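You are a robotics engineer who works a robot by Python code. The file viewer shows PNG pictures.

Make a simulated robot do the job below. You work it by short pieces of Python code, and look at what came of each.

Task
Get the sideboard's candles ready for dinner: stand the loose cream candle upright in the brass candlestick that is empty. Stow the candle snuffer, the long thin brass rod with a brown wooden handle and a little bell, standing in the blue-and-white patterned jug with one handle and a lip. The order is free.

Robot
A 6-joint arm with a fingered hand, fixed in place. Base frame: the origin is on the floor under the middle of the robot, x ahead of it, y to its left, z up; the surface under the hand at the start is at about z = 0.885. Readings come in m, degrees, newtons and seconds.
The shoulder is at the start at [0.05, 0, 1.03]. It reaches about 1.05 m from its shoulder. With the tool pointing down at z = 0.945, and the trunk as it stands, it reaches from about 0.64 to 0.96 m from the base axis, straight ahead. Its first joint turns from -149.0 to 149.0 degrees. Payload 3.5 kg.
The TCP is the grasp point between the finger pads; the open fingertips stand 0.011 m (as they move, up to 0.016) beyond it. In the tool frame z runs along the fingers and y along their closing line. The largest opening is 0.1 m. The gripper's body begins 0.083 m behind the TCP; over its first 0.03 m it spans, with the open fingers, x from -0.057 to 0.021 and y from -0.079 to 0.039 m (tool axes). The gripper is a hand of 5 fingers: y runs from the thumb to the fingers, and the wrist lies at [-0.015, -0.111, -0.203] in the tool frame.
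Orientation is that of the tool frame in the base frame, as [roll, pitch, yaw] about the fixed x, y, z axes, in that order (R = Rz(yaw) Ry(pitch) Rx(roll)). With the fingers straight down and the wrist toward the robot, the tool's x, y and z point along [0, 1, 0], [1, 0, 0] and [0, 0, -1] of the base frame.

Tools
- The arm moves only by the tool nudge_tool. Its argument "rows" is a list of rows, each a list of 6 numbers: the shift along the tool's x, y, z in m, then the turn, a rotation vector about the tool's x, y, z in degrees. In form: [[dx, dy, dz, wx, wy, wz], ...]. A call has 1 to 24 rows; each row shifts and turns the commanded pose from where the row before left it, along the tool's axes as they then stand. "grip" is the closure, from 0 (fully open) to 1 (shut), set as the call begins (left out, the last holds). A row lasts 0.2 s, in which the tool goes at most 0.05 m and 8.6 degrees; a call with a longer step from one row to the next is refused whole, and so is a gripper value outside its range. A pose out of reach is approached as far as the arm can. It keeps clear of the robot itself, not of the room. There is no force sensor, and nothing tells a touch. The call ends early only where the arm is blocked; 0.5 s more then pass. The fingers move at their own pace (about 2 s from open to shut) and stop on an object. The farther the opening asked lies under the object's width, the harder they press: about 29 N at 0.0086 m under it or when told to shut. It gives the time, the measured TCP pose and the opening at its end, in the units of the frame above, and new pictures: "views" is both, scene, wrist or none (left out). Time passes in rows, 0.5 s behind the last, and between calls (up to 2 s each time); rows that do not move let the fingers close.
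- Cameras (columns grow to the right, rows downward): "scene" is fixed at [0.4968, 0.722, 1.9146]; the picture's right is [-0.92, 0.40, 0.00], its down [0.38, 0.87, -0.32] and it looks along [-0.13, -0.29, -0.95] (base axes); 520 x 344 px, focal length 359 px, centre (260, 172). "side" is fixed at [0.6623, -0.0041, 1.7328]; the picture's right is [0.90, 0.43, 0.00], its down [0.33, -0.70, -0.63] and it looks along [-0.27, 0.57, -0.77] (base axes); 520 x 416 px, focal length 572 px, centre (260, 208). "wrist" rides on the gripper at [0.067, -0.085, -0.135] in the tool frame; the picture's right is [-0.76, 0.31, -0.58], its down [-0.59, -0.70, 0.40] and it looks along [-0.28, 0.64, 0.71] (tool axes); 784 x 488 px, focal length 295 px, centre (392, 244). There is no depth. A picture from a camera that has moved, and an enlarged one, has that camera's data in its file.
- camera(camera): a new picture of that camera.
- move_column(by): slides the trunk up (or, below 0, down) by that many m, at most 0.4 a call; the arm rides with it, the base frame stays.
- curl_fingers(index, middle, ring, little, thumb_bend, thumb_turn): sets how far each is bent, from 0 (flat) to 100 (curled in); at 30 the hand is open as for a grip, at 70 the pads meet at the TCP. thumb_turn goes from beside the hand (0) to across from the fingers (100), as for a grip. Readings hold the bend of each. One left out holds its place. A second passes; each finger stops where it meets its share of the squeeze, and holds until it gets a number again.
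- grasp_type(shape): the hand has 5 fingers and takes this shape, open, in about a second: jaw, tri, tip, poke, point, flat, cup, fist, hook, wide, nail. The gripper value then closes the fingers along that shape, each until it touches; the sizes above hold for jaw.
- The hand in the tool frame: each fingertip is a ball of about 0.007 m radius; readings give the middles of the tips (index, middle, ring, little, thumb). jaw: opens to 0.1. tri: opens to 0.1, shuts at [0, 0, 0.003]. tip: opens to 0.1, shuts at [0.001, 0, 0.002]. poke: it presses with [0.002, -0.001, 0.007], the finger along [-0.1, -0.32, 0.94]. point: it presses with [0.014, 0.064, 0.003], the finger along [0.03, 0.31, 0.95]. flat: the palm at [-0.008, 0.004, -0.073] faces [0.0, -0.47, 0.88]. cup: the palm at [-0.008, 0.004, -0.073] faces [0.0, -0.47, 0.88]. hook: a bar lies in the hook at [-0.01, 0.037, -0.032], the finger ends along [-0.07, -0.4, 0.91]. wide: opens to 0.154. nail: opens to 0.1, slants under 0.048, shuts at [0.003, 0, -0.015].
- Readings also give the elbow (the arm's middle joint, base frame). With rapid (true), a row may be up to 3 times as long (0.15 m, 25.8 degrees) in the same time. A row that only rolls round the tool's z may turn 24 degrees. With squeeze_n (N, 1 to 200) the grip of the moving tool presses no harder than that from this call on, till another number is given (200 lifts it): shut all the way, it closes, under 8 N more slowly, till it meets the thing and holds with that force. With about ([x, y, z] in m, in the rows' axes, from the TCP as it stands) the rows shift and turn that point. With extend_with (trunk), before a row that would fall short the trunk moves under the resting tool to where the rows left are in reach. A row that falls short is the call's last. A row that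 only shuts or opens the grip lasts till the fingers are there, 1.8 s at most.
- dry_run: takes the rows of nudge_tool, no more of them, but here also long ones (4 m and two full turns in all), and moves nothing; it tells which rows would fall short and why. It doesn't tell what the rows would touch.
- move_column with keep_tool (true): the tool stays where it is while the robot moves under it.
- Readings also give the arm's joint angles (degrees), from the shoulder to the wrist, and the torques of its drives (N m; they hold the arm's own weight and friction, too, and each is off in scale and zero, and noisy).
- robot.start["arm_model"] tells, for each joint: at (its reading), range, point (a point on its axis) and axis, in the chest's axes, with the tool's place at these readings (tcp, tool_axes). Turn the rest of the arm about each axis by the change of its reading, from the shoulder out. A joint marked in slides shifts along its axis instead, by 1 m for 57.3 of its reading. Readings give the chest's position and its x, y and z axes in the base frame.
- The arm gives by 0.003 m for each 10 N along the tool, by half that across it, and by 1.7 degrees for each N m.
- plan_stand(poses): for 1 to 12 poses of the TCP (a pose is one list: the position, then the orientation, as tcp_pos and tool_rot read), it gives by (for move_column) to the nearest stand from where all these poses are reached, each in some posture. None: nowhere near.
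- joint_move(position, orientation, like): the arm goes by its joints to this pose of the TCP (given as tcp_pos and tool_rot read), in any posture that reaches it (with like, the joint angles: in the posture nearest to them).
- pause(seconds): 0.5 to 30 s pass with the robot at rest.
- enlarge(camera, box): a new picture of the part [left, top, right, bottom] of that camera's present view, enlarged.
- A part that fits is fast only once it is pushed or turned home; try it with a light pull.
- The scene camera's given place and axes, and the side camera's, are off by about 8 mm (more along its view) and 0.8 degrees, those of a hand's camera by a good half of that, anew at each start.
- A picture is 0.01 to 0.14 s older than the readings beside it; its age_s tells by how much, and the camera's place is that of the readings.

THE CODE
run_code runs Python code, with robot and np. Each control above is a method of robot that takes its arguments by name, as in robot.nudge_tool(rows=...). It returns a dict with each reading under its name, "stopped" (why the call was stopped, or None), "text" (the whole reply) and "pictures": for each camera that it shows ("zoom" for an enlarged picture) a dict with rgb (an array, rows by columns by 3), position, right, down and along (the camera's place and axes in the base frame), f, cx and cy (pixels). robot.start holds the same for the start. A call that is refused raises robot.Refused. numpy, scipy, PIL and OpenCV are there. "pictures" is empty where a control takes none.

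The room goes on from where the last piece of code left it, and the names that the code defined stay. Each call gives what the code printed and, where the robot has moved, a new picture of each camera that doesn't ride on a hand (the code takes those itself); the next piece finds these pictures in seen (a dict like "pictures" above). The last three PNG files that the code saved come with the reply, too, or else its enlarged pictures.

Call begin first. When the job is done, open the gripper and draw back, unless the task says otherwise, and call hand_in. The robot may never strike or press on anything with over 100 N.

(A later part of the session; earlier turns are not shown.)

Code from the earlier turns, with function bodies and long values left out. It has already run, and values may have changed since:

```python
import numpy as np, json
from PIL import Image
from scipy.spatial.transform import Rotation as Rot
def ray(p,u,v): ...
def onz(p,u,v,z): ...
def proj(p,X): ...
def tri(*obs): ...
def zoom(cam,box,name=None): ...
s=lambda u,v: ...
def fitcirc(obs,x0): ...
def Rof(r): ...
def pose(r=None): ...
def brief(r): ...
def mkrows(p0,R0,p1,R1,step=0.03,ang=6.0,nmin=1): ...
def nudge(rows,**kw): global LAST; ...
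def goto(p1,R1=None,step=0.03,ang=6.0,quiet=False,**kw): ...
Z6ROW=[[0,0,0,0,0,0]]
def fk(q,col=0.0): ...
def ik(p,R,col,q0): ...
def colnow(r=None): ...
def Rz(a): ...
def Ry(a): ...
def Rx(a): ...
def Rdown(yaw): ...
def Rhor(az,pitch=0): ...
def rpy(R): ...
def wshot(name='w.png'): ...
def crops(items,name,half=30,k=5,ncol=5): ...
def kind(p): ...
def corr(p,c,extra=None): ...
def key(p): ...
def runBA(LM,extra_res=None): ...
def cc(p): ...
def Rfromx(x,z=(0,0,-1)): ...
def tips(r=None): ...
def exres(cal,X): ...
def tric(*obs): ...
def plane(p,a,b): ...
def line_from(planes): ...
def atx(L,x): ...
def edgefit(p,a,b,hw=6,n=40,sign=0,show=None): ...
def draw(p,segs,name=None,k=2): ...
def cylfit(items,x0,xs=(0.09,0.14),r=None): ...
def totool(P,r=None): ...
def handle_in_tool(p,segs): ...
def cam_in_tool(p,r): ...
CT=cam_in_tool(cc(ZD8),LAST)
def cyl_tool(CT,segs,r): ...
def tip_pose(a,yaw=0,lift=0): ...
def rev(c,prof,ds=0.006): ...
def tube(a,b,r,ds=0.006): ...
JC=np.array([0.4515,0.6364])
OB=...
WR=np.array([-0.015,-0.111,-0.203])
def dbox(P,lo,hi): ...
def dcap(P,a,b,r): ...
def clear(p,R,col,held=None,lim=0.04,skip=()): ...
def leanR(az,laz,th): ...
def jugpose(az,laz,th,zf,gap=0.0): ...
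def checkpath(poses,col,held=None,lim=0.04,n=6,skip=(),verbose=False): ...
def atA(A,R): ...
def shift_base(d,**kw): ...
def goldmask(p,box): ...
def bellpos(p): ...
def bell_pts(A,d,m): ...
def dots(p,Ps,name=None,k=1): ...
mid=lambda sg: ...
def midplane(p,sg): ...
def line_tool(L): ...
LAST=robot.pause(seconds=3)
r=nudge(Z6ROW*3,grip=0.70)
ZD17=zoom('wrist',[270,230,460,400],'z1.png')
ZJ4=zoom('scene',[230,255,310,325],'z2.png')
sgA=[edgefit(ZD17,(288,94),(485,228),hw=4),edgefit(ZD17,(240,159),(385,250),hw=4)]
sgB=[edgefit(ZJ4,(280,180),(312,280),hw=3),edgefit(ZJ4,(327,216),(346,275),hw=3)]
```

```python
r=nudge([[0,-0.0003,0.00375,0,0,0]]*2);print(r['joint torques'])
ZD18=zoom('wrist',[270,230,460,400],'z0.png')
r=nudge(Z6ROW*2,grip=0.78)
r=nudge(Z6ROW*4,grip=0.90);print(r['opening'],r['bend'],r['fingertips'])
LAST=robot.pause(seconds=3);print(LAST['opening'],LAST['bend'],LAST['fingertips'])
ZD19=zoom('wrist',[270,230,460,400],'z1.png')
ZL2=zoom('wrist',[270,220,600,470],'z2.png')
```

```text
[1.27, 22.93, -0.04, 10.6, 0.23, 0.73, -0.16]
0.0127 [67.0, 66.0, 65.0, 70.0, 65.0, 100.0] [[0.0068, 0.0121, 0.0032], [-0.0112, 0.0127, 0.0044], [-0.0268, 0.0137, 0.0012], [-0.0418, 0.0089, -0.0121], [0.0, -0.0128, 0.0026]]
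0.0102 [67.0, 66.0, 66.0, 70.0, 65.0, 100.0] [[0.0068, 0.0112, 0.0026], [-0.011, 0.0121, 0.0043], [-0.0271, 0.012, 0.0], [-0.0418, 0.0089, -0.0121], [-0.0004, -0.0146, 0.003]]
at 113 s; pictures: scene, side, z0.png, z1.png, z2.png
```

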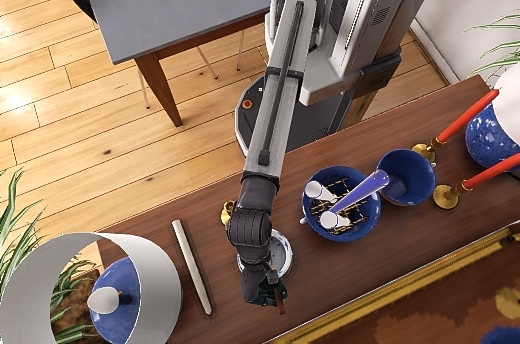

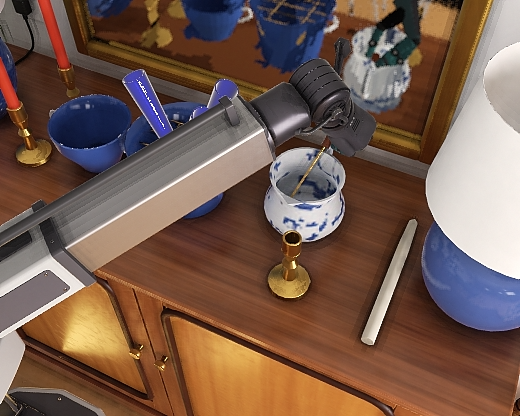

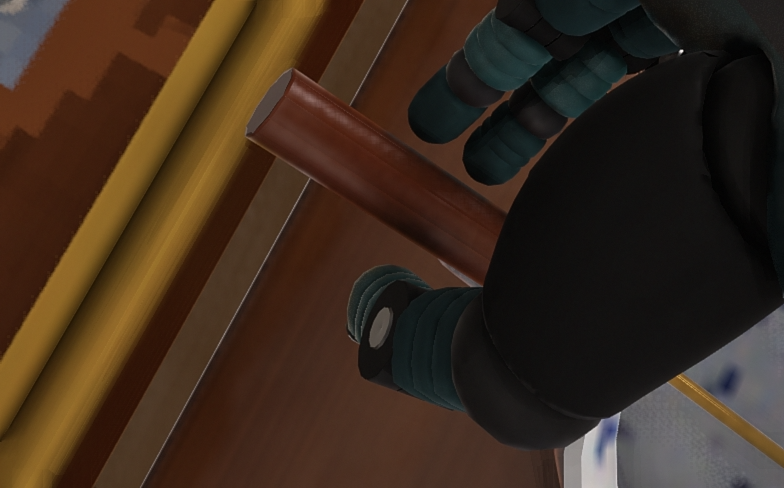

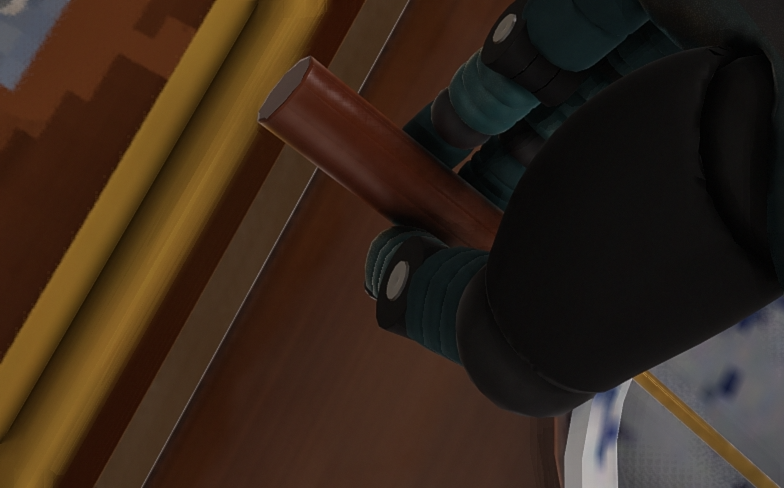

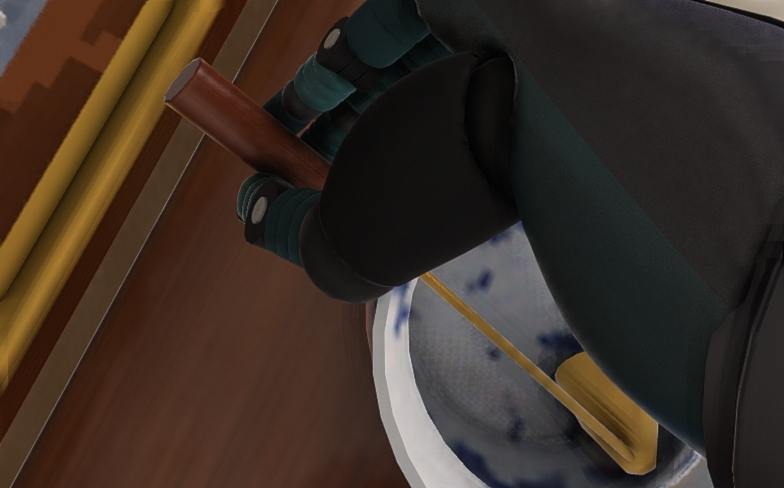

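```python
p,R=pose()
Aw=onz(cc(ZL2),632,462,0.927);print(Aw,totool(Aw))
A_T2=totool(Aw);A_T2*=0.2/np.linalg.norm(A_T2)
u=-R@A_T2/0.2;laz=np.degrees(np.arctan2(u[1],u[0]));th=np.degrees(np.arccos(u[2]));print(laz,th,p+R@A_T2)
hx=np.array([-np.sin(np.radians(laz)),np.cos(np.radians(laz)),0])
Rg=R.copy()
def pose2(A,t):
    Rn=Rot.from_rotvec(hx*np.radians(t-th)).as_matrix()@Rg;return np.array(A)-Rn@A_T2,Rn
A0=p+R@A_T2
way=[pose2(A0+[0.001,0.004,-0.002],45),pose2(A0+[0.003,0.012,-0.004],32)]
OB.pop('snuf',None)
checkpath(way,colnow(),None,0.05)
for p_,R_ in way: goto(p_,R_,step=0.01,ang=2.5)
print(LAST['fingertips'])
ZD20=zoom('wrist',[270,230,460,400],'z1.png')
ZL3=zoom('wrist',[270,220,600,470],'z2.png')
ZJ5=zoom('scene',[200,210,330,330],'z3.png')
```

```text
[0.422  0.5867 0.927 ] [-0.1979 -0.0165  0.0116]
74.5295951850543 55.517524954644884 [0.4217 0.5858 0.9264]
qmin [-54.7 104.7   0.   10.   14.6 -71.1  54.2] qmax [-51.7 105.3   0.   15.3  27.3 -52.9  63. ]
{'fing-jug': 4, 'palm-jug': 48, 'arm-fluteA': 45, 'fing-wall': 46}
t 114.4 pos [0.4602, 0.7277, 1.0669] rot [-146.8, -45.2, 82.8] open 0.0108 q [-53.4, 105.3, 0.0, 13.1, 19.0, -63.8, 60.2] trunk [-0.528, 0.182] stopped None
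t 116.1 pos [0.4531, 0.6981, 1.0911] rot [-149.8, -58.0, 85.3] open 0.0095 q [-51.4, 105.1, 0.0, 9.9, 27.8, -53.0, 53.9] trunk [-0.528, 0.182] stopped None
[[0.0059, 0.0111, 0.0029], [-0.011, 0.0121, 0.0043], [-0.0271, 0.014, -0.0001], [-0.0421, 0.0077, -0.0116], [-0.0004, -0.0143, 0.0028]]
at 116 s; pictures: scene, side, z1.png, z2.png, z3.png
```

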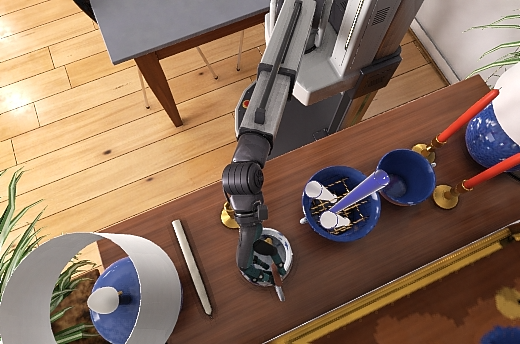

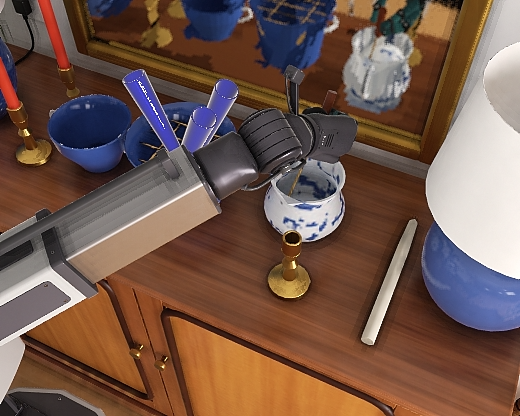

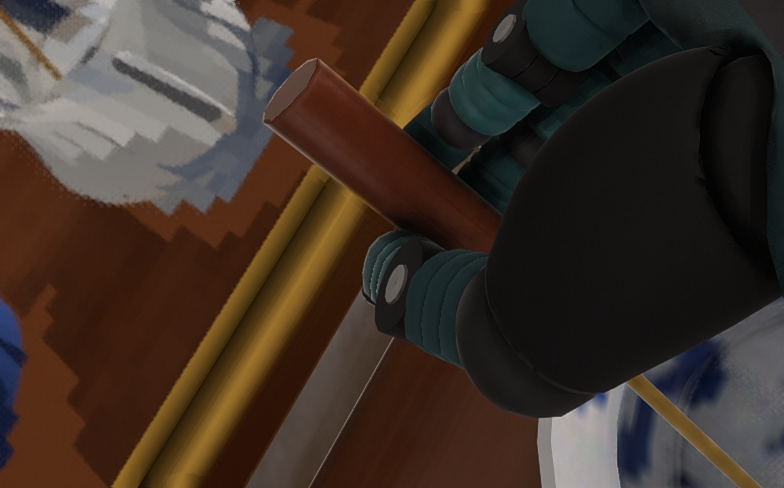

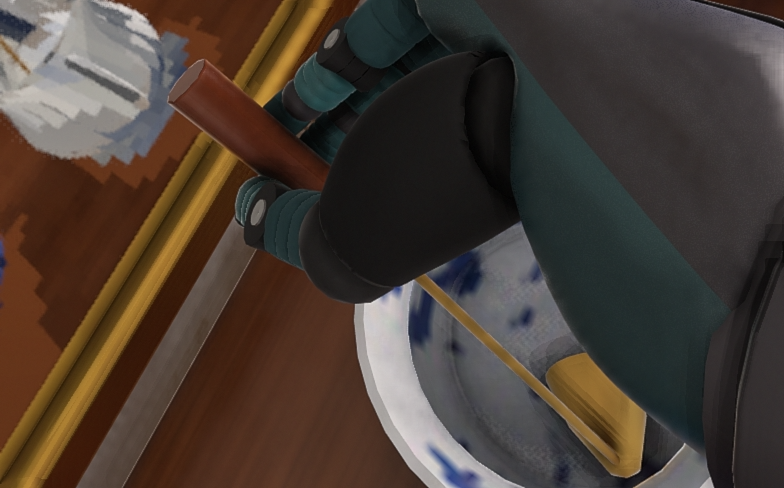

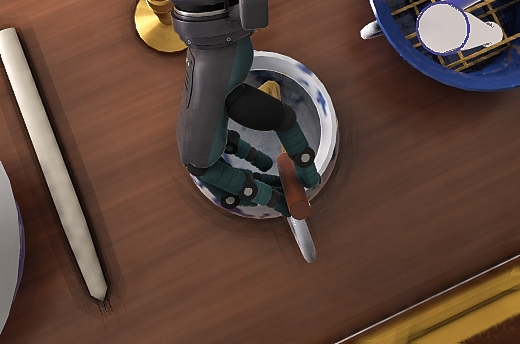

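```python
way=[pose2(A0+[0.010,0.024,-0.008],16),pose2([0.447,0.632,0.928],10)]
checkpath(way,colnow(),None,0.05)
for p_,R_ in way: goto(p_,R_,step=0.01,ang=2.5)
print(LAST['fingertips'])
ZD21=zoom('wrist',[270,230,460,400],'z0.png')
ZL4=zoom('wrist',[270,238,600,488],'z1.png')
ZJ6=zoom('scene',[225,215,310,300],'z2.png')
ZK6=zoom('side',[250,60,380,240],'z3.png')
```

```text
qmin [-51.1 101.8   0.    6.5  29.8 -50.6  31.2] qmax [-48.3 104.8   0.    9.3  53.9 -35.6  52.2]
{'fing-jug': 33}
t 118.0 pos [0.4463, 0.6637, 1.1113] rot [-161.4, -73.4, 96.0] open 0.0108 q [-48.8, 102.7, 0.0, 6.5, 45.3, -39.6, 38.8] trunk [-0.528, 0.182] stopped None
t 119.1 pos [0.4561, 0.6657, 1.123] rot [-170.3, -79.0, 104.7] open 0.0117 q [-48.1, 101.6, 0.0, 6.6, 54.5, -35.7, 31.0] trunk [-0.528, 0.182] stopped None
[[0.0058, 0.0113, 0.0035], [-0.011, 0.0121, 0.0043], [-0.0271, 0.0147, 0.0003], [-0.0421, 0.0077, -0.0116], [-0.0004, -0.0143, 0.0028]]
at 119 s; pictures: scene, side, z1.png, z2.png, z3.png
```

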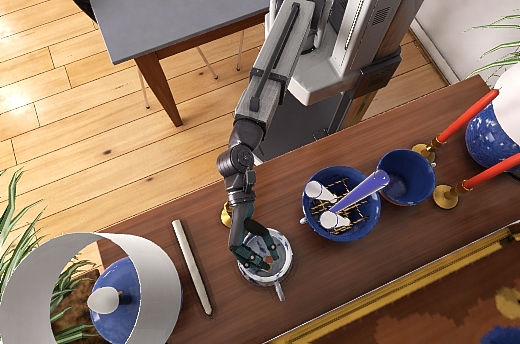

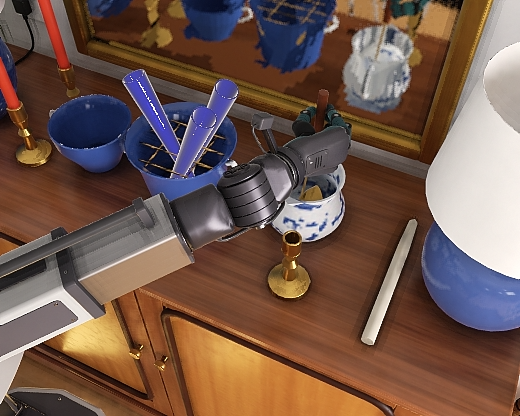

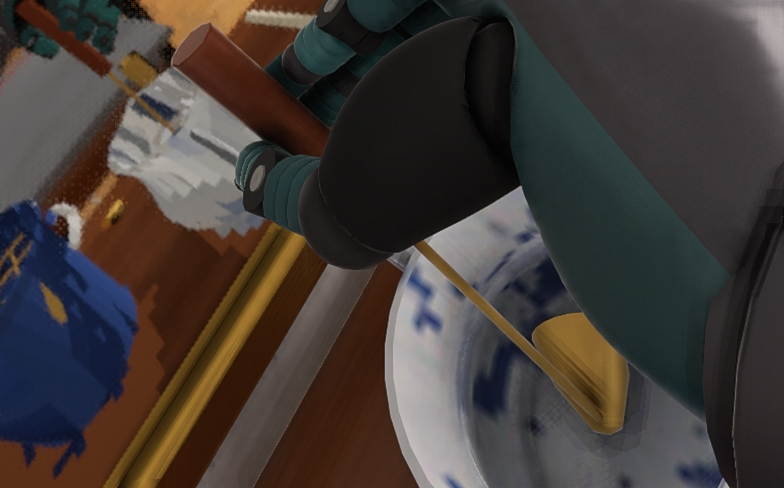

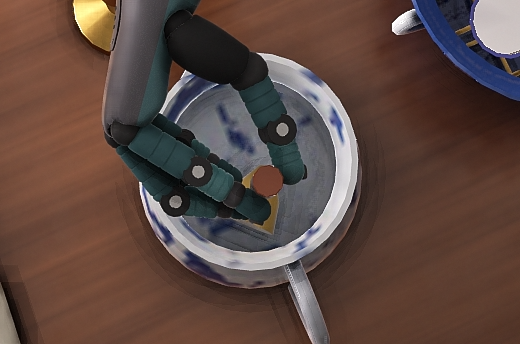

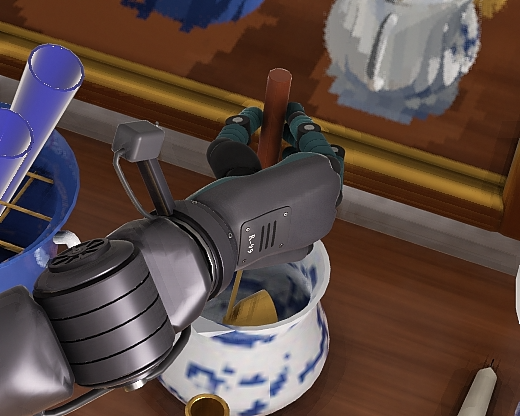

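```python
A1,e1=tric((ZL4,600,420),(ZK6,230,320));H1,e2=tric((ZL4,192,46),(ZJ6,267,180),(ZK6,280,75));print(A1,e1,H1,e2,np.linalg.norm(H1-A1))
d1=(H1-A1)/np.linalg.norm(H1-A1);A1=H1-d1*0.238;print(d1,A1,totool(A1),totool(H1))
rowsim=[]
for maz in (50,62,74):
    m=np.array([np.cos(np.radians(maz)),np.sin(np.radians(maz)),0]);m-=d1*(m@d1);m/=np.linalg.norm(m);B=bell_pts(A1,d1,m)
    rowsim.append(np.hstack([dots(ZL4,B,k=2)[560:940,1000:1340],dots(ZJ6,B,k=3)[450:830,620:960],dots(ZK6,B,k=3)[730:1110,580:920]]));print(B[:,2].min())
Image.fromarray(np.vstack(rowsim)).save('c.png')
```

```text
[0.4432 0.6454 0.9234] [0.0, 0.0] [0.4568 0.6645 1.1625] [0.0014, 0.0007, 0.0008] 0.24024691465240514
[0.0566 0.0795 0.9952] [0.4433 0.6456 0.9256] [-0.1968 -0.0135  0.0244] [ 0.0385 -0.0011 -0.0088]
0.9022963033497955
0.9023021570195219
0.9024250496463371
at 119 s; pictures: c.png
```

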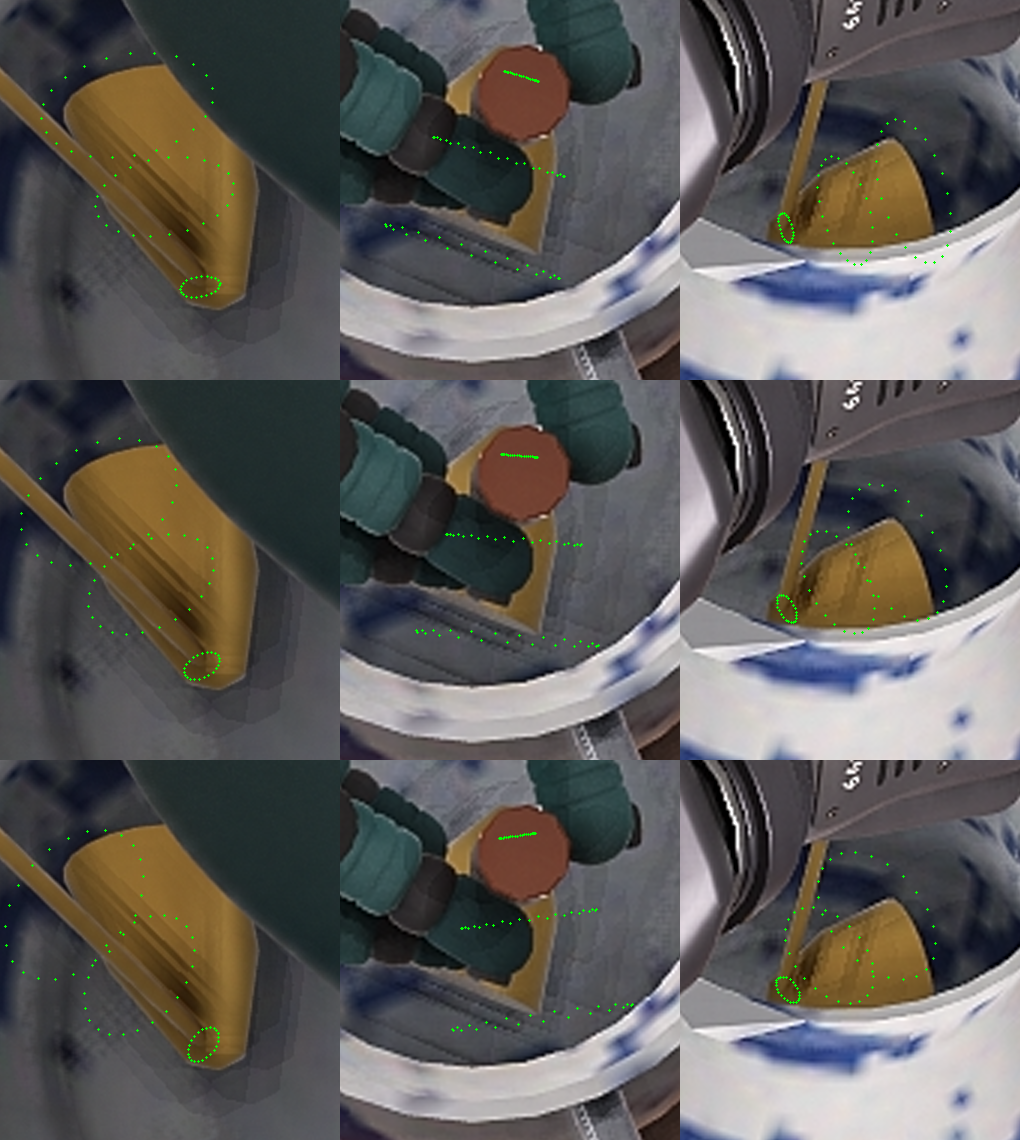

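```python
p,R=pose()
A1=A1-d1*0.001
m=np.array([np.cos(np.radians(43)),np.sin(np.radians(43)),0]);m-=d1*(m@d1);m/=np.linalg.norm(m)
A_T3=totool(A1);U_T3=d1@R;M_T3=m@R
def pose3(A,laz,th):
    e=np.array([np.cos(np.radians(laz)),np.sin(np.radians(laz)),0]);t=np.radians(th)
    u=e*np.sin(t)+np.array([0,0,np.cos(t)]);mm=e*np.cos(t)-np.array([0,0,np.sin(t)])
    Rn=np.stack([u,mm,np.cross(u,mm)],1)@np.stack([U_T3,M_T3,np.cross(U_T3,M_T3)],1).T
    return np.array(A)-Rn@A_T3,Rn
LAZ=58;e=np.array([np.cos(np.radians(LAZ)),np.sin(np.radians(LAZ)),0])
zA=0.890+0.02*np.cos(np.radians(27))+0.034*np.sin(np.radians(27));rA=0.055-0.0023-(1.002-zA)*np.tan(np.radians(27));print(zA,rA)
AF=np.r_[JC,0]+e*rA+[0,0,zA]
way=[pose3(AF-e*0.003+[0,0,0.007],LAZ,14),pose3(AF-e*0.002+[0,0,0.008],LAZ,27)]
checkpath(way,colnow(),None,0.05)
for p_,R_ in way: goto(p_,R_,step=0.008,ang=2)
print(LAST['fingertips'])
ZL5=zoom('wrist',[270,238,600,488],'z1.png')
ZJ7=zoom('scene',[225,215,310,300],'z2.png')
```

```text
0.923255807474912 0.012577829908578683
qmin [-47.5 101.7   0.    7.4  51.1 -63.   27.9] qmax [-44.4 102.5   0.   15.   60.9 -39.1  41. ]
{'palm-shade': 29, 'wrist-shade': 29, 'arm-shade': 39}
t 121.4 pos [0.4827, 0.69, 1.1226] rot [-140.8, -73.4, 90.7] open 0.0099 q [-44.3, 102.1, 0.0, 11.6, 60.4, -56.0, 28.2] trunk [-0.528, 0.182] stopped None
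t 123.4 pos [0.5054, 0.726, 1.1083] rot [-125.6, -62.1, 76.6] open 0.0093 q [-45.3, 102.7, 0.0, 15.0, 51.2, -63.0, 40.8] trunk [-0.528, 0.182] stopped None
[[0.006, 0.0125, 0.0033], [-0.011, 0.0121, 0.0043], [-0.027, 0.0123, -0.0005], [-0.0422, 0.0162, -0.0108], [-0.0003, -0.013, 0.0038]]
at 123 s; pictures: scene, side, z1.png, z2.png
```

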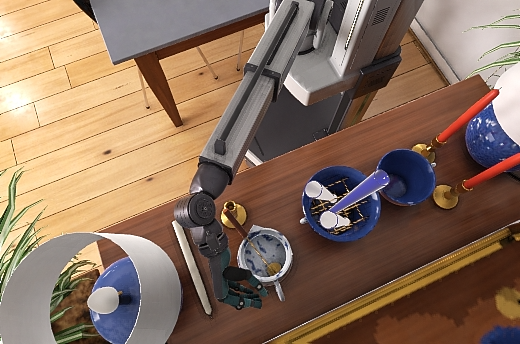

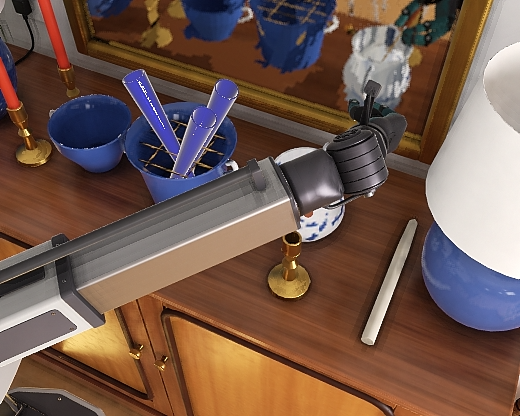

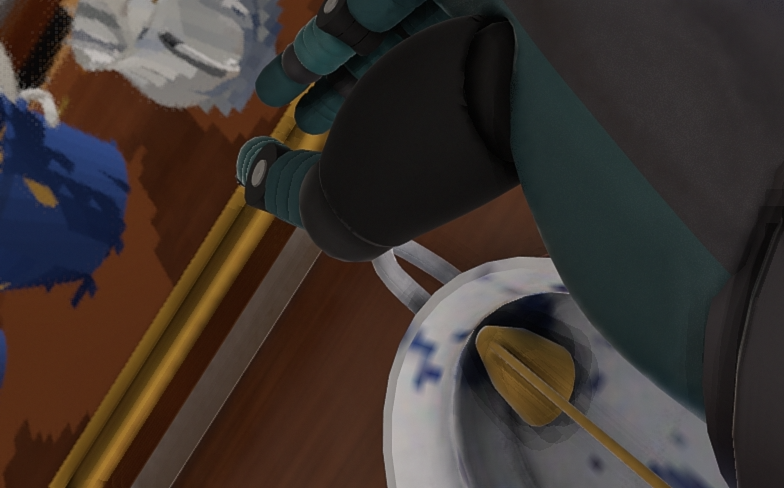

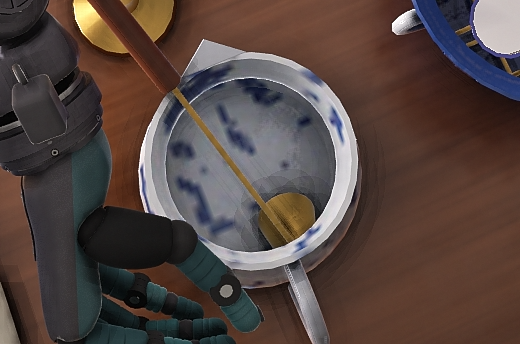

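```python
p,R=pose()
OB['snuf']=tube((0.465,0.575,1.01),(0.49,0.495,1.065),0.012,0.004)
way=[(p+[-0.02,-0.005,0.10],R),([0.44,0.56,1.25],R),([0.42,0.42,1.24],Rhor(100,55))]
checkpath(way,colnow(),None,0.05)
for p_,R_ in way: goto(p_,R_,step=0.02,ang=4)
W11=wshot('w1.png')
ZJ8=zoom('scene',[160,190,320,325],'z2.png')
ZK8=zoom('side',[250,130,440,360],'z3.png')
```

```text
qmin [-46.3 103.9   0.    3.3   2.5 -83.9  42.2] qmax [-38.3 133.    0.   15.7  50.7 -63.6  49.5]
{'palm-shade': 32, 'wrist-shade': 35, 'arm-shade': 45}
t 125.0 pos [0.4848, 0.7208, 1.21] rot [-125.9, -62.1, 76.9] open 0.0093 q [-46.1, 110.4, 0.0, 15.7, 47.9, -67.4, 47.9] trunk [-0.528, 0.182] stopped None
t 127.2 pos [0.4405, 0.5599, 1.2502] rot [-125.1, -62.1, 76.4] open 0.0093 q [-37.9, 118.0, 0.0, 9.3, 51.5, -78.1, 49.0] trunk [-0.528, 0.182] stopped None
t 130.0 pos [0.42, 0.4199, 1.2392] rot [180.0, -34.9, 99.9] open 0.0093 q [-43.7, 132.8, 0.0, 3.3, 2.7, -83.7, 46.8] trunk [-0.528, 0.182] stopped None
at 130 s; pictures: scene, side, w1.png, z2.png, z3.png
```

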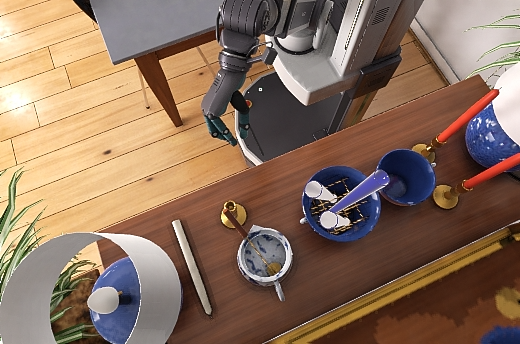

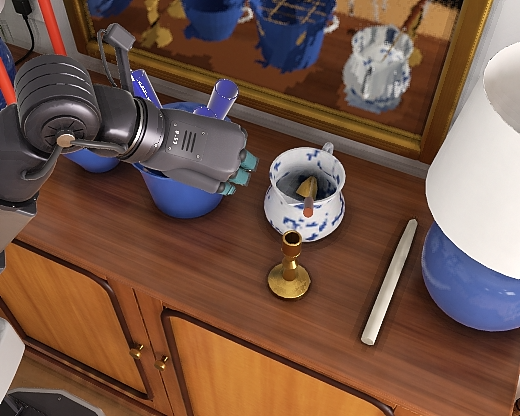

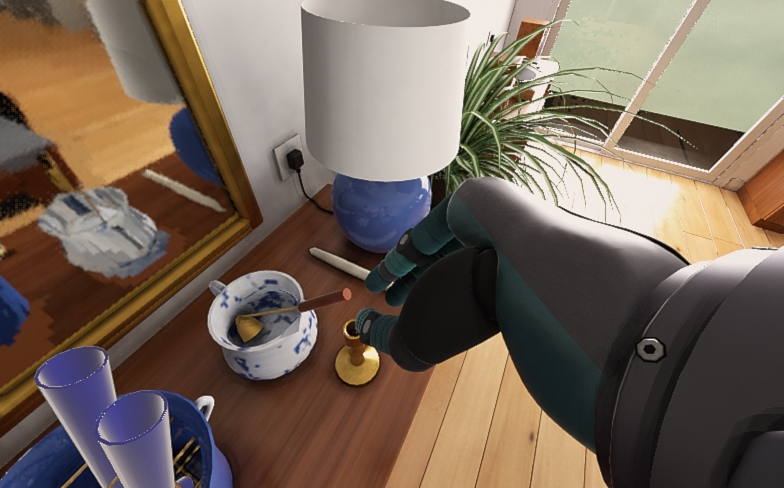

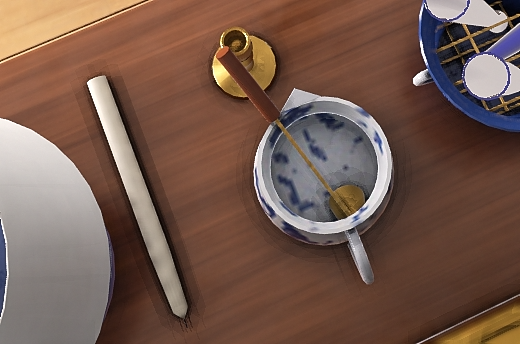

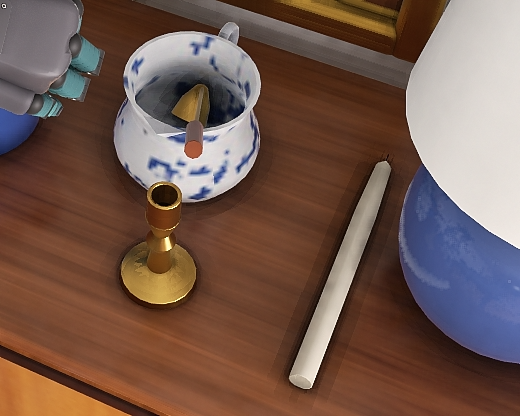

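```python
ZM2=zoom('wrist',[200,260,400,400],'z1.png')
he,e1=tric((ZJ8,222,52),(ZK8,193,149),(W11,347,294));ju,e2=tric((ZJ8,275,119),(ZK8,195,127),(W11,300,307));Ae,e3=tric((ZK8,203,88),(W11,238,318))
print(he,e1,ju,e2,Ae,e3,np.linalg.norm(he-Ae))
dH=(he-Ae)/np.linalg.norm(he-Ae);print(dH,np.degrees(np.arccos(dH[2])),np.degrees(np.arctan2(dH[1],dH[0])))
LAST=robot.grasp_type(shape='tri');print(LAST['bend'],LAST['fingertips'])
for g in (0.6,0.8,0.9):
    r=nudge(Z6ROW*3,grip=g);print(g,r['opening'],r['bend'],r['fingertips'])
Z_=zoom('scene',[185,60,285,180],'z2.png')
Z_=zoom('wrist',[270,200,520,400],'z3.png')
```

```text
[0.501  0.5094 1.0659] [0.0004, 0.0004, 0.0003] [0.4785 0.5789 1.0085] [0.0002, 0.0004, 0.0004] [0.4432 0.7031 0.9209] [0.0003, 0.0003] 0.24876802447259977
[ 0.2323 -0.7786  0.5829] 54.34717778312879 -73.3849183838712
[31.0, 31.0, 91.0, 94.0, 30.0, 99.0] [[0.0087, 0.0549, -0.0006], [-0.009, 0.0562, 0.0034], [-0.0237, -0.0151, -0.0353], [-0.0337, -0.0155, -0.0442], [-0.0004, -0.0566, 0.0025]]
0.6 0.0405 [54.0, 54.0, 94.0, 96.0, 54.0, 100.0] [[0.0085, 0.0277, 0.0042], [-0.0089, 0.0276, 0.0035], [-0.0234, -0.0155, -0.0412], [-0.0328, -0.0159, -0.0488], [-0.0001, -0.0286, 0.0031]]
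0.8 0.0179 [61.0, 63.0, 94.0, 96.0, 63.0, 100.0] [[0.009, 0.0158, 0.0042], [-0.0088, 0.016, 0.0025], [-0.0226, -0.0167, -0.0416], [-0.0328, -0.0159, -0.0488], [0.0003, -0.0153, 0.0031]]
0.9 0.0098 [66.0, 66.0, 94.0, 96.0, 66.0, 100.0] [[0.0088, 0.0117, 0.0038], [-0.0088, 0.0123, 0.0027], [-0.0226, -0.0167, -0.0416], [-0.0328, -0.0159, -0.0488], [0.0006, -0.013, 0.0036]]
at 136 s; pictures: scene, side, z1.png, z2.png, z3.png
```

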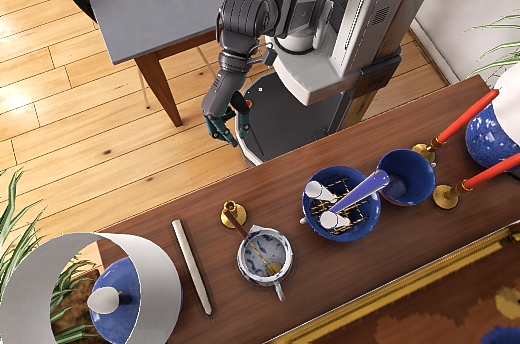

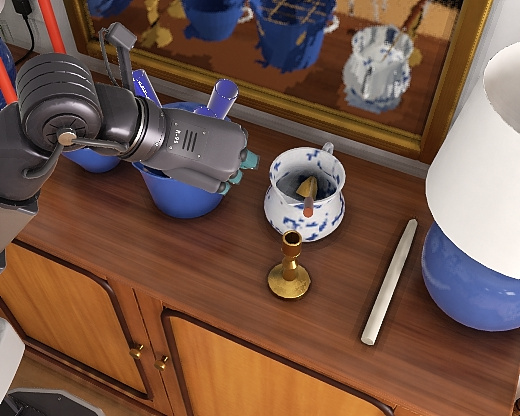

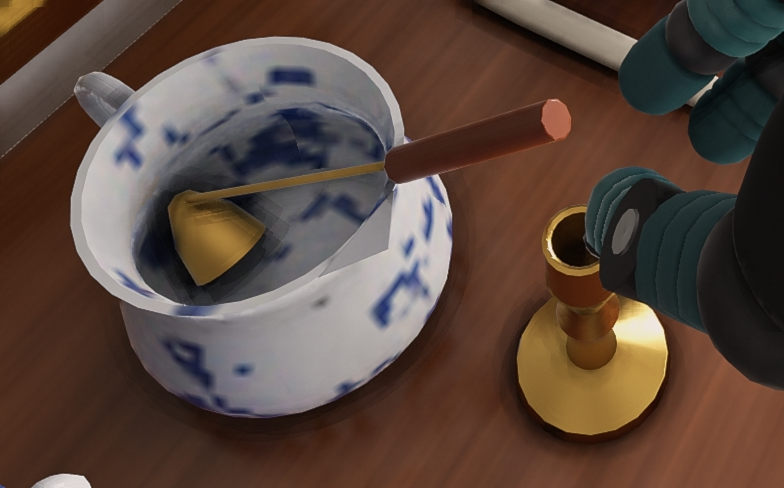

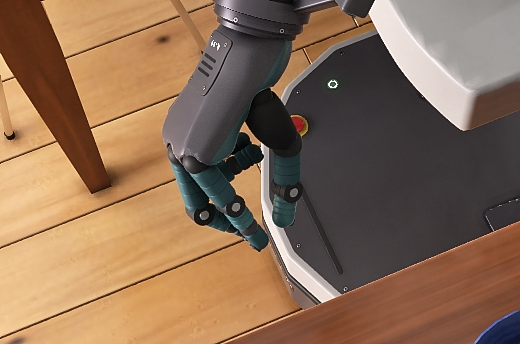

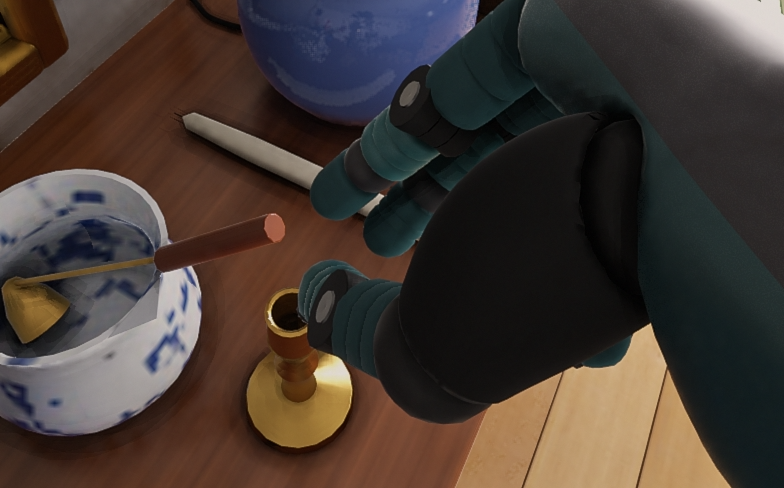

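```python
he,e1=tric((ZJ8,222,52),(ZK8,193,149),(ZM2,556,120));ju,e2=tric((ZJ8,275,119),(ZM2,391,166));Ae,e3=tric((ZK8,202,91),(ZM2,186,198));print(he,e1,ju,e2,Ae,e3,np.linalg.norm(he-Ae))
dH=(he-Ae)/np.linalg.norm(he-Ae)
dn=np.array([0,0,-1.]);dn=dn-dH*(dn@dH);dn/=np.linalg.norm(dn);sd=np.cross(dH,dn);print(dH,dn,sd)
def bell_pts(A,d,m):
    s_=np.cross(m,d);a=np.linspace(0,2*np.pi,24)
    return np.vstack([A+m*h+r*(np.cos(a)[:,None]*d+np.sin(a)[:,None]*s_) for h,r in ((0.033,0.019),(0.013,0.014),(-0.004,0.004))])
ims=[]
for a in (0,-10,-20):
    m=dn*np.cos(np.radians(a))+sd*np.sin(np.radians(a));B=bell_pts(Ae-dH*0.002,dH,m);print(a,m,B[:,2].min());ims.append(np.vstack([dots(ZM2,B,k=3)[500:900,450:850],dots(ZK8,B,k=5)[300:700,750:1150]]))
Image.fromarray(np.hstack(ims)).save('c.png')
def axpose(A,laz,th,a,L=0.215):
    e=np.array([np.cos(np.radians(laz)),np.sin(np.radians(laz)),0]);hx=np.array([-e[1],e[0],0])
    R=Rot.from_rotvec(hx*np.radians(th)).as_matrix()@Rdown(a+90);return np.array(A)-R[:,2]*L,R
laz0=np.degrees(np.arctan2(dH[1],dH[0]));th0=np.degrees(np.arccos(dH[2]));print(laz0,th0)
OB.pop('snuf',None)
q=np.array(LAST['joint angles'])
for A,laz,th,a in [(Ae,laz0,th0,-40),(Ae+[0,-0.01,0],laz0,35,-40),((0.448,0.66,0.922),laz0,15,-30),((0.4515,0.6364,0.925),0,0,0),((0.4515,0.6364,0.925),0,0,60),((0.4515,0.6364,0.925),0,0,110),((0.457,0.648,0.923),65,14,110),((0.457,0.648,0.923),65,27,110),((0.457,0.648,0.923),55,27,100)]:
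    p,R=axpose(A,laz,th,a);q=ik(p,R,0.12,q);print(th,a,p,q.round(0),clear(p,R,0.12,None,0.05))
```

```text
[0.5009 0.5093 1.0656] [0.0005, 0.0005, 0.0005] [0.4782 0.5791 1.008 ] [0.0005, 0.0005] [0.4455 0.6955 0.9263] [0.0015, 0.0015] 0.2390483005586947
[ 0.2318 -0.7789  0.5827] [ 0.1662 -0.5585 -0.8127] [0.9585 0.2852 0.    ]
0 [ 0.1662 -0.5585 -0.8127] 0.8873478143687211
-10 [-0.0028 -0.5996 -0.8003] 0.8873901441406804
-20 [-0.1717 -0.6224 -0.7637] 0.8876746714386893
-73.43070356891052 54.35739546079473
54.35739546079473 -40 [0.4953 0.528  1.0516] [-44.  99.   0.   5.  10. -71.  93.] ['fing-stick 0']
35 -40 [0.4807 0.5673 1.1024] [-53. 105.   0.  10.  -9. -88.  98.] ['fing-stick 47']
15 -30 [0.4639 0.6067 1.1297] [-61. 106.   0.  13. -27. -96.  90.] []
0 0 [0.4515 0.6364 1.14  ] [-65. 106.   0.  13. -33. -88.  61.] []
0 60 [0.4515 0.6364 1.14  ] [-56. 107.   0.  11.   3. -70.  -4.] []
0 110 [0.4515 0.6364 1.14  ] [-50. 105.   0.  14.  32. -86. -57.] []
14 110 [0.479  0.6951 1.1316] [-52. 103.   0.  20.  28. -95. -50.] ['wrist-shade 39', 'arm-shade 49', 'fing-wall 36', 'palm-wall 38']
27 110 [0.4983 0.7365 1.1146] [ -53.  101.    0.   25.   26. -104.  -45.] ['wrist-shade 27', 'arm-shade 37', 'fing-wall 0', 'palm-wall 0', 'fore-wall 22', 'wrist-wall 8', 'arm-wall 18']
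27 100 [0.513  0.728  1.1146] [ -52.  101.    0.   25.   26. -100.  -37.] ['fore-shade 43', 'wrist-shade 5', 'arm-shade 15', 'fing-wall 3', 'palm-wall 0', 'fore-wall 39', 'wrist-wall 32', 'arm-wall 42']
at 136 s; pictures: c.png
```

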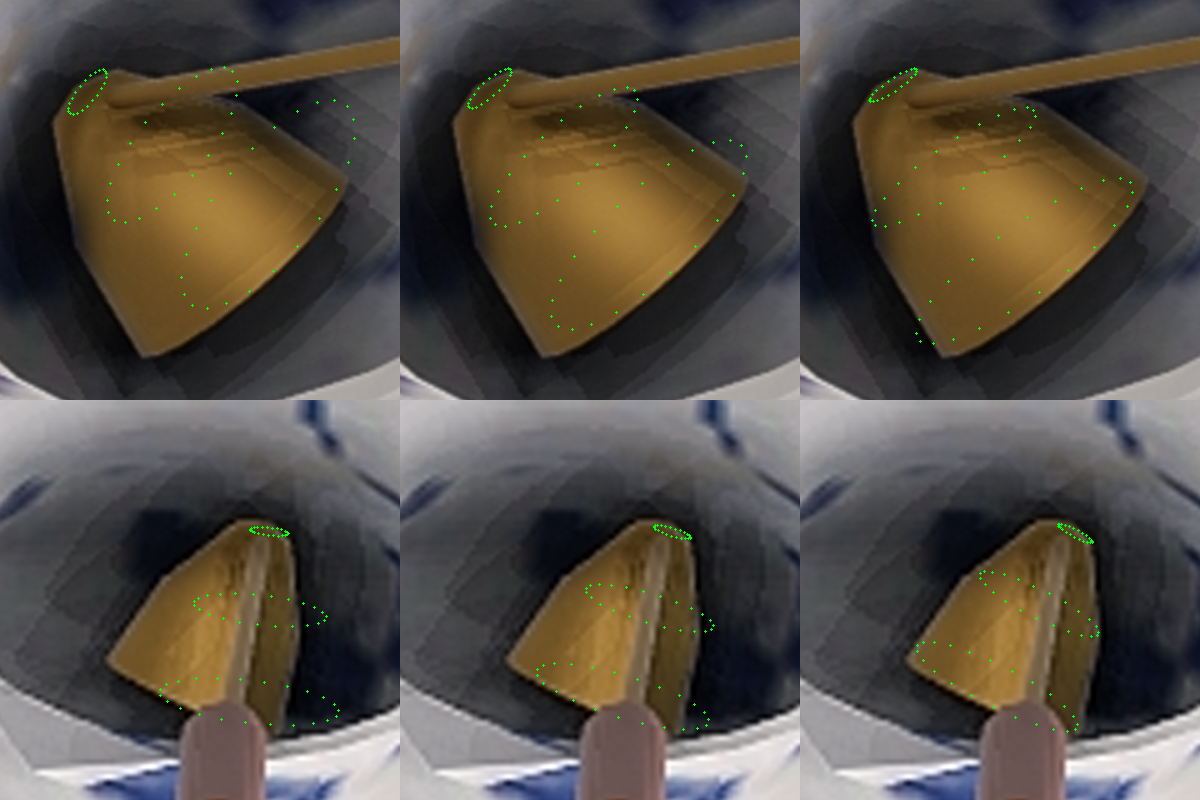

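```python
def handparts(Q,sh,mode,op):
    h=op/2+0.007
    if mode=='tri':
        f=np.min([dcap(Q,(x,h,0.003),(x,h+0.022,-0.035),0.0095) for x in (-0.009,0.009)]+[dcap(Q,(x,h+0.022,-0.035),(x,0.028,-0.08),0.011) for x in (-0.009,0.009)]+[dbox(Q,[-0.055,-0.025,-0.085],[-0.018,0.035,-0.015])],0)
    else:
        f=np.min([dcap(Q,(x,h,z),(x,h+0.021,z-0.038),0.0095) for x,z in ((0.006,0.003),(-0.011,0.003),(-0.028,0),(-0.044,-0.012))]+[dcap(Q,(x,h+0.021,-0.037),(x,0.028,-0.08),0.011) for x in (0.008,-0.011,-0.028,-0.046)],0)
    return {'fing':f,'palm':dbox(Q,[-0.057,-0.05,-0.127],[0.021,0.039,-0.083]),'thumb':np.minimum(dcap(Q,(0,-h,0.003),(0,-h-0.006,-0.03),0.011),dcap(Q,(0,-h-0.006,-0.04),(0,-0.055,-0.09),0.017)),
           'fore':dcap(Q,(-0.015,-0.04,-0.11),WR,0.042),'wrist':dcap(Q,WR,WR,0.08),'cam':dcap(Q,(0.072,-0.09,-0.142),(0.03,-0.075,-0.155),0.028),'arm':dcap(Q,WR,sh,0.07)}
MODE=['tri',0.035]
def clear(p,R,col,held=None,lim=0.04,skip=()):
    sh=(np.array([0.05,0,1.03+col])-p)@R;out=[]
    for k,P in OB.items():
        if k in skip: continue
        Q=(P-p)@R;d=handparts(Q,sh,*MODE)
        if held: d['held']=np.min([dcap(Q,*h) for h in held],0)
        for n,v in d.items():
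            if v.min()<lim: out.append(f'{n}-{k} {v.min()*1000:.0f}')
    return out
def ev(a): return np.array([np.cos(np.radians(a)),np.sin(np.radians(a)),0])
JC3=np.r_[JC,0.0]
for a0,lazF in [(17,-115),(17,-125),(35,-125),(0,-125),(-20,-130),(180,-215),(160,-215),(170,-225)]:
    aF=a0+(lazF+93);q=np.array(LAST['joint angles']);print('--',a0,lazF,aF)
    for A,laz,th,a in [(Ae,laz0,th0,a0),((0.448,0.66,0.922),laz0,20,a0),(JC3+[0,0,0.925],laz0,5,(a0+aF)/2),(JC3+[0,0,0.923]+ev(lazF)*0.0125,lazF,27,aF)]:
        p,R=axpose(A,laz,th,a);q=ik(p,R,0.15,q);print(round(th),a,p,q.round(0),clear(p,R,0.15,None,0.05))
```

```text
-- 17 -115 -5
54 17 [0.4953 0.528  1.0516] [-40.  87.   0.   2.  40. -34.  20.] ['thumb-jug 49', 'fing-stick 1', 'thumb-stick 29']
20 17 [0.469  0.5895 1.124 ] [-55. 102.   0.   7. -10. -62.  46.] []
5 6.0 [0.4568 0.6184 1.1392] [-62. 104.   0.  11. -27. -80.  57.] []
27 -5 [0.405  0.5366 1.1146] [-66. 100.   0.   1. -39. -65.  85.] ['thumb-fluteA 42']
-- 17 -125 -15
54 17 [0.4953 0.528  1.0516] [-40.  87.   0.   2.  40. -34.  20.] ['thumb-jug 49', 'fing-stick 1', 'thumb-stick 29']
20 17 [0.469  0.5895 1.124 ] [-55. 102.   0.   7. -10. -62.  46.] []
5 1.0 [0.4568 0.6184 1.1392] [-63. 104.   0.  11. -29. -82.  62.] []
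27 -15 [0.3883 0.5462 1.1146] [-70. 100.   0.   3. -46. -74.  96.] ['fing-fluteA 42', 'thumb-fluteA 21', 'fore-fluteA 37']
-- 35 -125 3
54 35 [0.4953 0.528  1.0516] [-38.  84.   0.   2.  66. -33. -18.] ['thumb-jug 48', 'fing-stick 2', 'thumb-stick 22']
20 35 [0.469  0.5895 1.124 ] [-52. 102.   0.   6.   3. -55.  23.] []
5 19.0 [0.4568 0.6184 1.1392] [-61. 104.   0.  10. -21. -73.  44.] []
27 3 [0.3883 0.5462 1.1146] [-68.  99.   0.   1. -45. -62.  81.] ['thumb-fluteA 22', 'fore-fluteA 41']
-- 0 -125 -32
54 0 [0.4953 0.528  1.0516] [-42.  90.   0.   2.  22. -41.  50.] ['fing-stick 2', 'thumb-stick 36']
20 0 [0.469  0.5895 1.124 ] [-57. 103.   0.   8. -18. -72.  64.] []
5 -16.0 [0.4568 0.6184 1.1392] [-64. 103.   0.  13. -33. -92.  77.] []
27 -32 [0.3883 0.5462 1.1146] [-70. 101.   0.   5. -43. -85. 109.] ['fing-fluteA 36', 'palm-fluteA 46', 'thumb-fluteA 23', 'fore-fluteA 37']
-- -20 -130 -57
54 -20 [0.4953 0.528  1.0516] [-44.  93.   0.   3.  12. -54.  74.] ['fing-stick 0', 'thumb-stick 44']
20 -20 [0.469  0.5895 1.124 ] [-59. 103.   0.  10. -22. -84.  82.] []
5 -38.5 [0.4568 0.6184 1.1392] [ -64.  103.    0.   15.  -34. -105.   95.] []
27 -57 [0.3807 0.5521 1.1146] [ -71.  102.    0.    7.  -38. -100.  129.] ['fing-fluteA 8', 'palm-fluteA 31', 'thumb-fluteA 23', 'fore-fluteA 36']
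-- 180 -215 58
54 180 [0.4953 0.528  1.0516] [ -33.   88.    0.   14.   69. -109. -155.] ['fing-stick 30', 'thumb-stick 37', 'wrist-shade 38', 'arm-shade 48']
20 180 [0.469  0.5895 1.124 ] [ -44.   99.    0.   17.   46. -115. -128.] ['fore-shade 37', 'wrist-shade -1', 'arm-shade 9']
5 119.0 [0.4568 0.6184 1.1392] [-47. 102.   0.  14.  39. -87. -69.] []
27 58 [0.3613 0.6996 1.1146] [-74. 100.   0.  12. -33. -71.   9.] ['fing-fluteB 46', 'thumb-fluteB 24', 'fore-fluteB 50', 'palm-wall 40']
-- 160 -215 38
54 160 [0.4953 0.528  1.0516] [ -32.   85.    0.   13.   79. -103. -139.] ['fing-stick 38', 'thumb-stick 29']
20 160 [0.469  0.5895 1.124 ] [ -43.   99.    0.   16.   52. -105. -112.] ['wrist-shade 15', 'arm-shade 25']
5 99.0 [0.4568 0.6184 1.1392] [-48. 103.   0.  11.  33. -76. -51.] []
27 38 [0.3613 0.6996 1.1146] [-77.  99.   0.  12. -46. -76.  32.] ['fing-fluteB 37', 'thumb-fluteB 22', 'fore-fluteB 43', 'palm-wall 43']
-- 170 -225 38
54 170 [0.4953 0.528  1.0516] [ -32.   87.    0.   13.   74. -107. -146.] ['fing-stick 34', 'thumb-stick 33', 'wrist-shade 47']
20 170 [0.469  0.5895 1.124 ] [ -43.   99.    0.   16.   49. -110. -120.] ['fore-shade 43', 'wrist-shade 5', 'arm-shade 15']
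5 104.0 [0.4568 0.6184 1.1392] [-48. 103.   0.  12.  35. -79. -56.] []
27 38 [0.3736 0.7143 1.1146] [-76.  99.   0.  14. -43. -79.  29.] ['thumb-fluteB 43', 'fing-wall 40', 'palm-wall 21', 'wrist-wall 36', 'cam-wall 32', 'arm-wall 46']
at 136 s; pictures: none, as the robot has not moved
```

```python
def pathcheck(ps,col,lim=0.05,n=4,q=None):
    q=np.array(LAST['joint angles']) if q is None else q;worst={};qs=[]
    for (p0,R0),(p1,R1) in zip(ps[:-1],ps[1:]):
        rv=Rot.from_matrix(R0.T@R1).as_rotvec()
        for t in np.linspace(0,1,n+1):
            p=p0+(np.array(p1)-p0)*t;R=R0@Rot.from_rotvec(rv*t).as_matrix();q=ik(p,R,col,q);qs.append(q)
            for c in clear(p,R,col,None,lim):
                k,v=c.split();worst[k]=min(worst.get(k,999),int(v))
    qs=np.array(qs);print('qmin',qs.min(0).round(0),'qmax',qs.max(0).round(0));print(worst)
for a0 in (120,135,150,165):
    lazF=-220;aF=a0+lazF+93;print('--',a0,aF)
    ps=[axpose(Ae,laz0,th0,a0,0.26),axpose(Ae,laz0,th0,a0),axpose(Ae+[0,-0.008,-0.003],laz0,35,a0),axpose((0.445,0.665,0.922),laz0,20,a0),axpose((0.445,0.645,0.935),laz0,10,a0-15),axpose((0.448,0.638,0.935),laz0,3,a0-50),axpose(JC3+[0,0,0.925],0,0,aF),axpose(JC3+[0,0,0.923]+ev(lazF)*0.0125,lazF,27,aF),axpose(JC3+[0,0,0.923]+ev(lazF)*0.0125,lazF,27,aF,0.26)]
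    pathcheck(ps,0.12)
```

```text
-- 120 -7
qmin [ -81.   84.    0.    9.  -63. -103. -107.] qmax [-27. 107.   0.  18.  91. -69.  70.]
{'thumb-stick': 13, 'fing-stick': 41, 'cam-wall': -28, 'wrist-wall': -37, 'arm-wall': -27, 'fing-fluteB': 17, 'thumb-fluteB': 45, 'arm-fluteC': 17, 'fore-wall': 1, 'palm-wall': 35, 'thumb-wall': 48}
-- 135 8
qmin [ -80.   85.    0.   10.  -58.  -96. -118.] qmax [-28. 107.   0.  17.  88. -69.  58.]
{'thumb-stick': 18, 'fing-stick': 48, 'cam-wall': -24, 'fing-fluteB': 28, 'thumb-fluteB': 40, 'wrist-wall': -10, 'arm-wall': 0, 'fore-fluteB': 50, 'arm-fluteC': 27, 'palm-wall': 31, 'fore-wall': 28, 'fing-wall': 47}
-- 150 23
qmin [ -79.   87.    0.   10.  -52. -103. -129.] qmax [-28. 107.   0.  16.  83. -69.  44.]
{'thumb-stick': 25, 'fing-stick': 43, 'wrist-shade': 29, 'arm-shade': 39, 'thumb-fluteB': 35, 'cam-wall': 2, 'fing-fluteB': 40, 'fore-fluteB': 49, 'arm-fluteC': 40, 'palm-wall': 24, 'wrist-wall': 15, 'arm-wall': 25, 'fing-wall': 41}
-- 165 38
qmin [ -78.   89.    0.   11.  -44. -109. -140.] qmax [-29. 107.   0.  16.  77. -69.  29.]
{'thumb-stick': 31, 'fing-stick': 36, 'wrist-shade': 10, 'arm-shade': 20, 'fore-shade': 48, 'thumb-fluteB': 33, 'fing-fluteB': 47, 'fing-wall': 36, 'palm-wall': 18, 'wrist-wall': 36, 'cam-wall': 30, 'arm-wall': 46}
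at 136 s; pictures: none, as the robot has not moved
```

```python
RT=axpose(Ae,laz0,40,17)[1];PT_=he-dH*0.023-RT[:,2]*0.0035-RT[:,1]*0.001
lazF=-122;aF=17+lazF+93
ps=[pose(),(PT_-RT[:,2]*0.12,RT),(PT_-RT[:,2]*0.045,RT),(PT_,RT),axpose(Ae+[0,-0.008,-0.003],laz0,33,17),axpose((0.448,0.66,0.922),laz0,18,17),axpose(JC3+[0,0,0.925],0,0,aF),axpose(JC3+[0,0,0.923]+ev(lazF)*0.0125,lazF,27,aF),axpose(JC3+[0,0,0.923]+ev(lazF)*0.0125,lazF,27,aF,0.27)]
pathcheck(ps,0.0)
r=nudge(Z6ROW,grip=0.62)
for p_,R_ in ps[1:3]: goto(p_,R_,step=0.02,ang=4)
ZD22=zoom('wrist',[270,230,460,400],'z1.png')
ZJ9=zoom('scene',[190,150,290,250],'z2.png')
ZK9=zoom('side',[250,150,380,280],'z3.png')
print(totool(he),totool(ju))
```

```text
qmin [ -69.  108.    0.    3.  -42. -102.   33.] qmax [-35. 133.   0.  17.  19. -57.  83.]
{'fing-stick': 18, 'thumb-stick': 30, 'thumb-fluteA': 26, 'fing-fluteA': 50, 'fore-fluteA': 43}
t 139.2 pos [0.5174, 0.45, 1.1459] rot [179.4, -40.3, 107.2] open 0.0367 q [-34.9, 117.9, 0.0, 4.3, 19.1, -68.4, 32.9] trunk [-0.528, 0.182] stopped None
t 140.4 pos [0.5031, 0.4985, 1.0907] rot [179.5, -39.7, 107.0] open 0.0367 q [-40.2, 112.0, 0.0, 3.9, 15.2, -61.7, 36.2] trunk [-0.528, 0.182] stopped None
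[-0.0076  0.0008  0.0263] [ 0.0121 -0.0013  0.1175]
at 140 s; pictures: scene, side, z1.png, z2.png, z3.png
```

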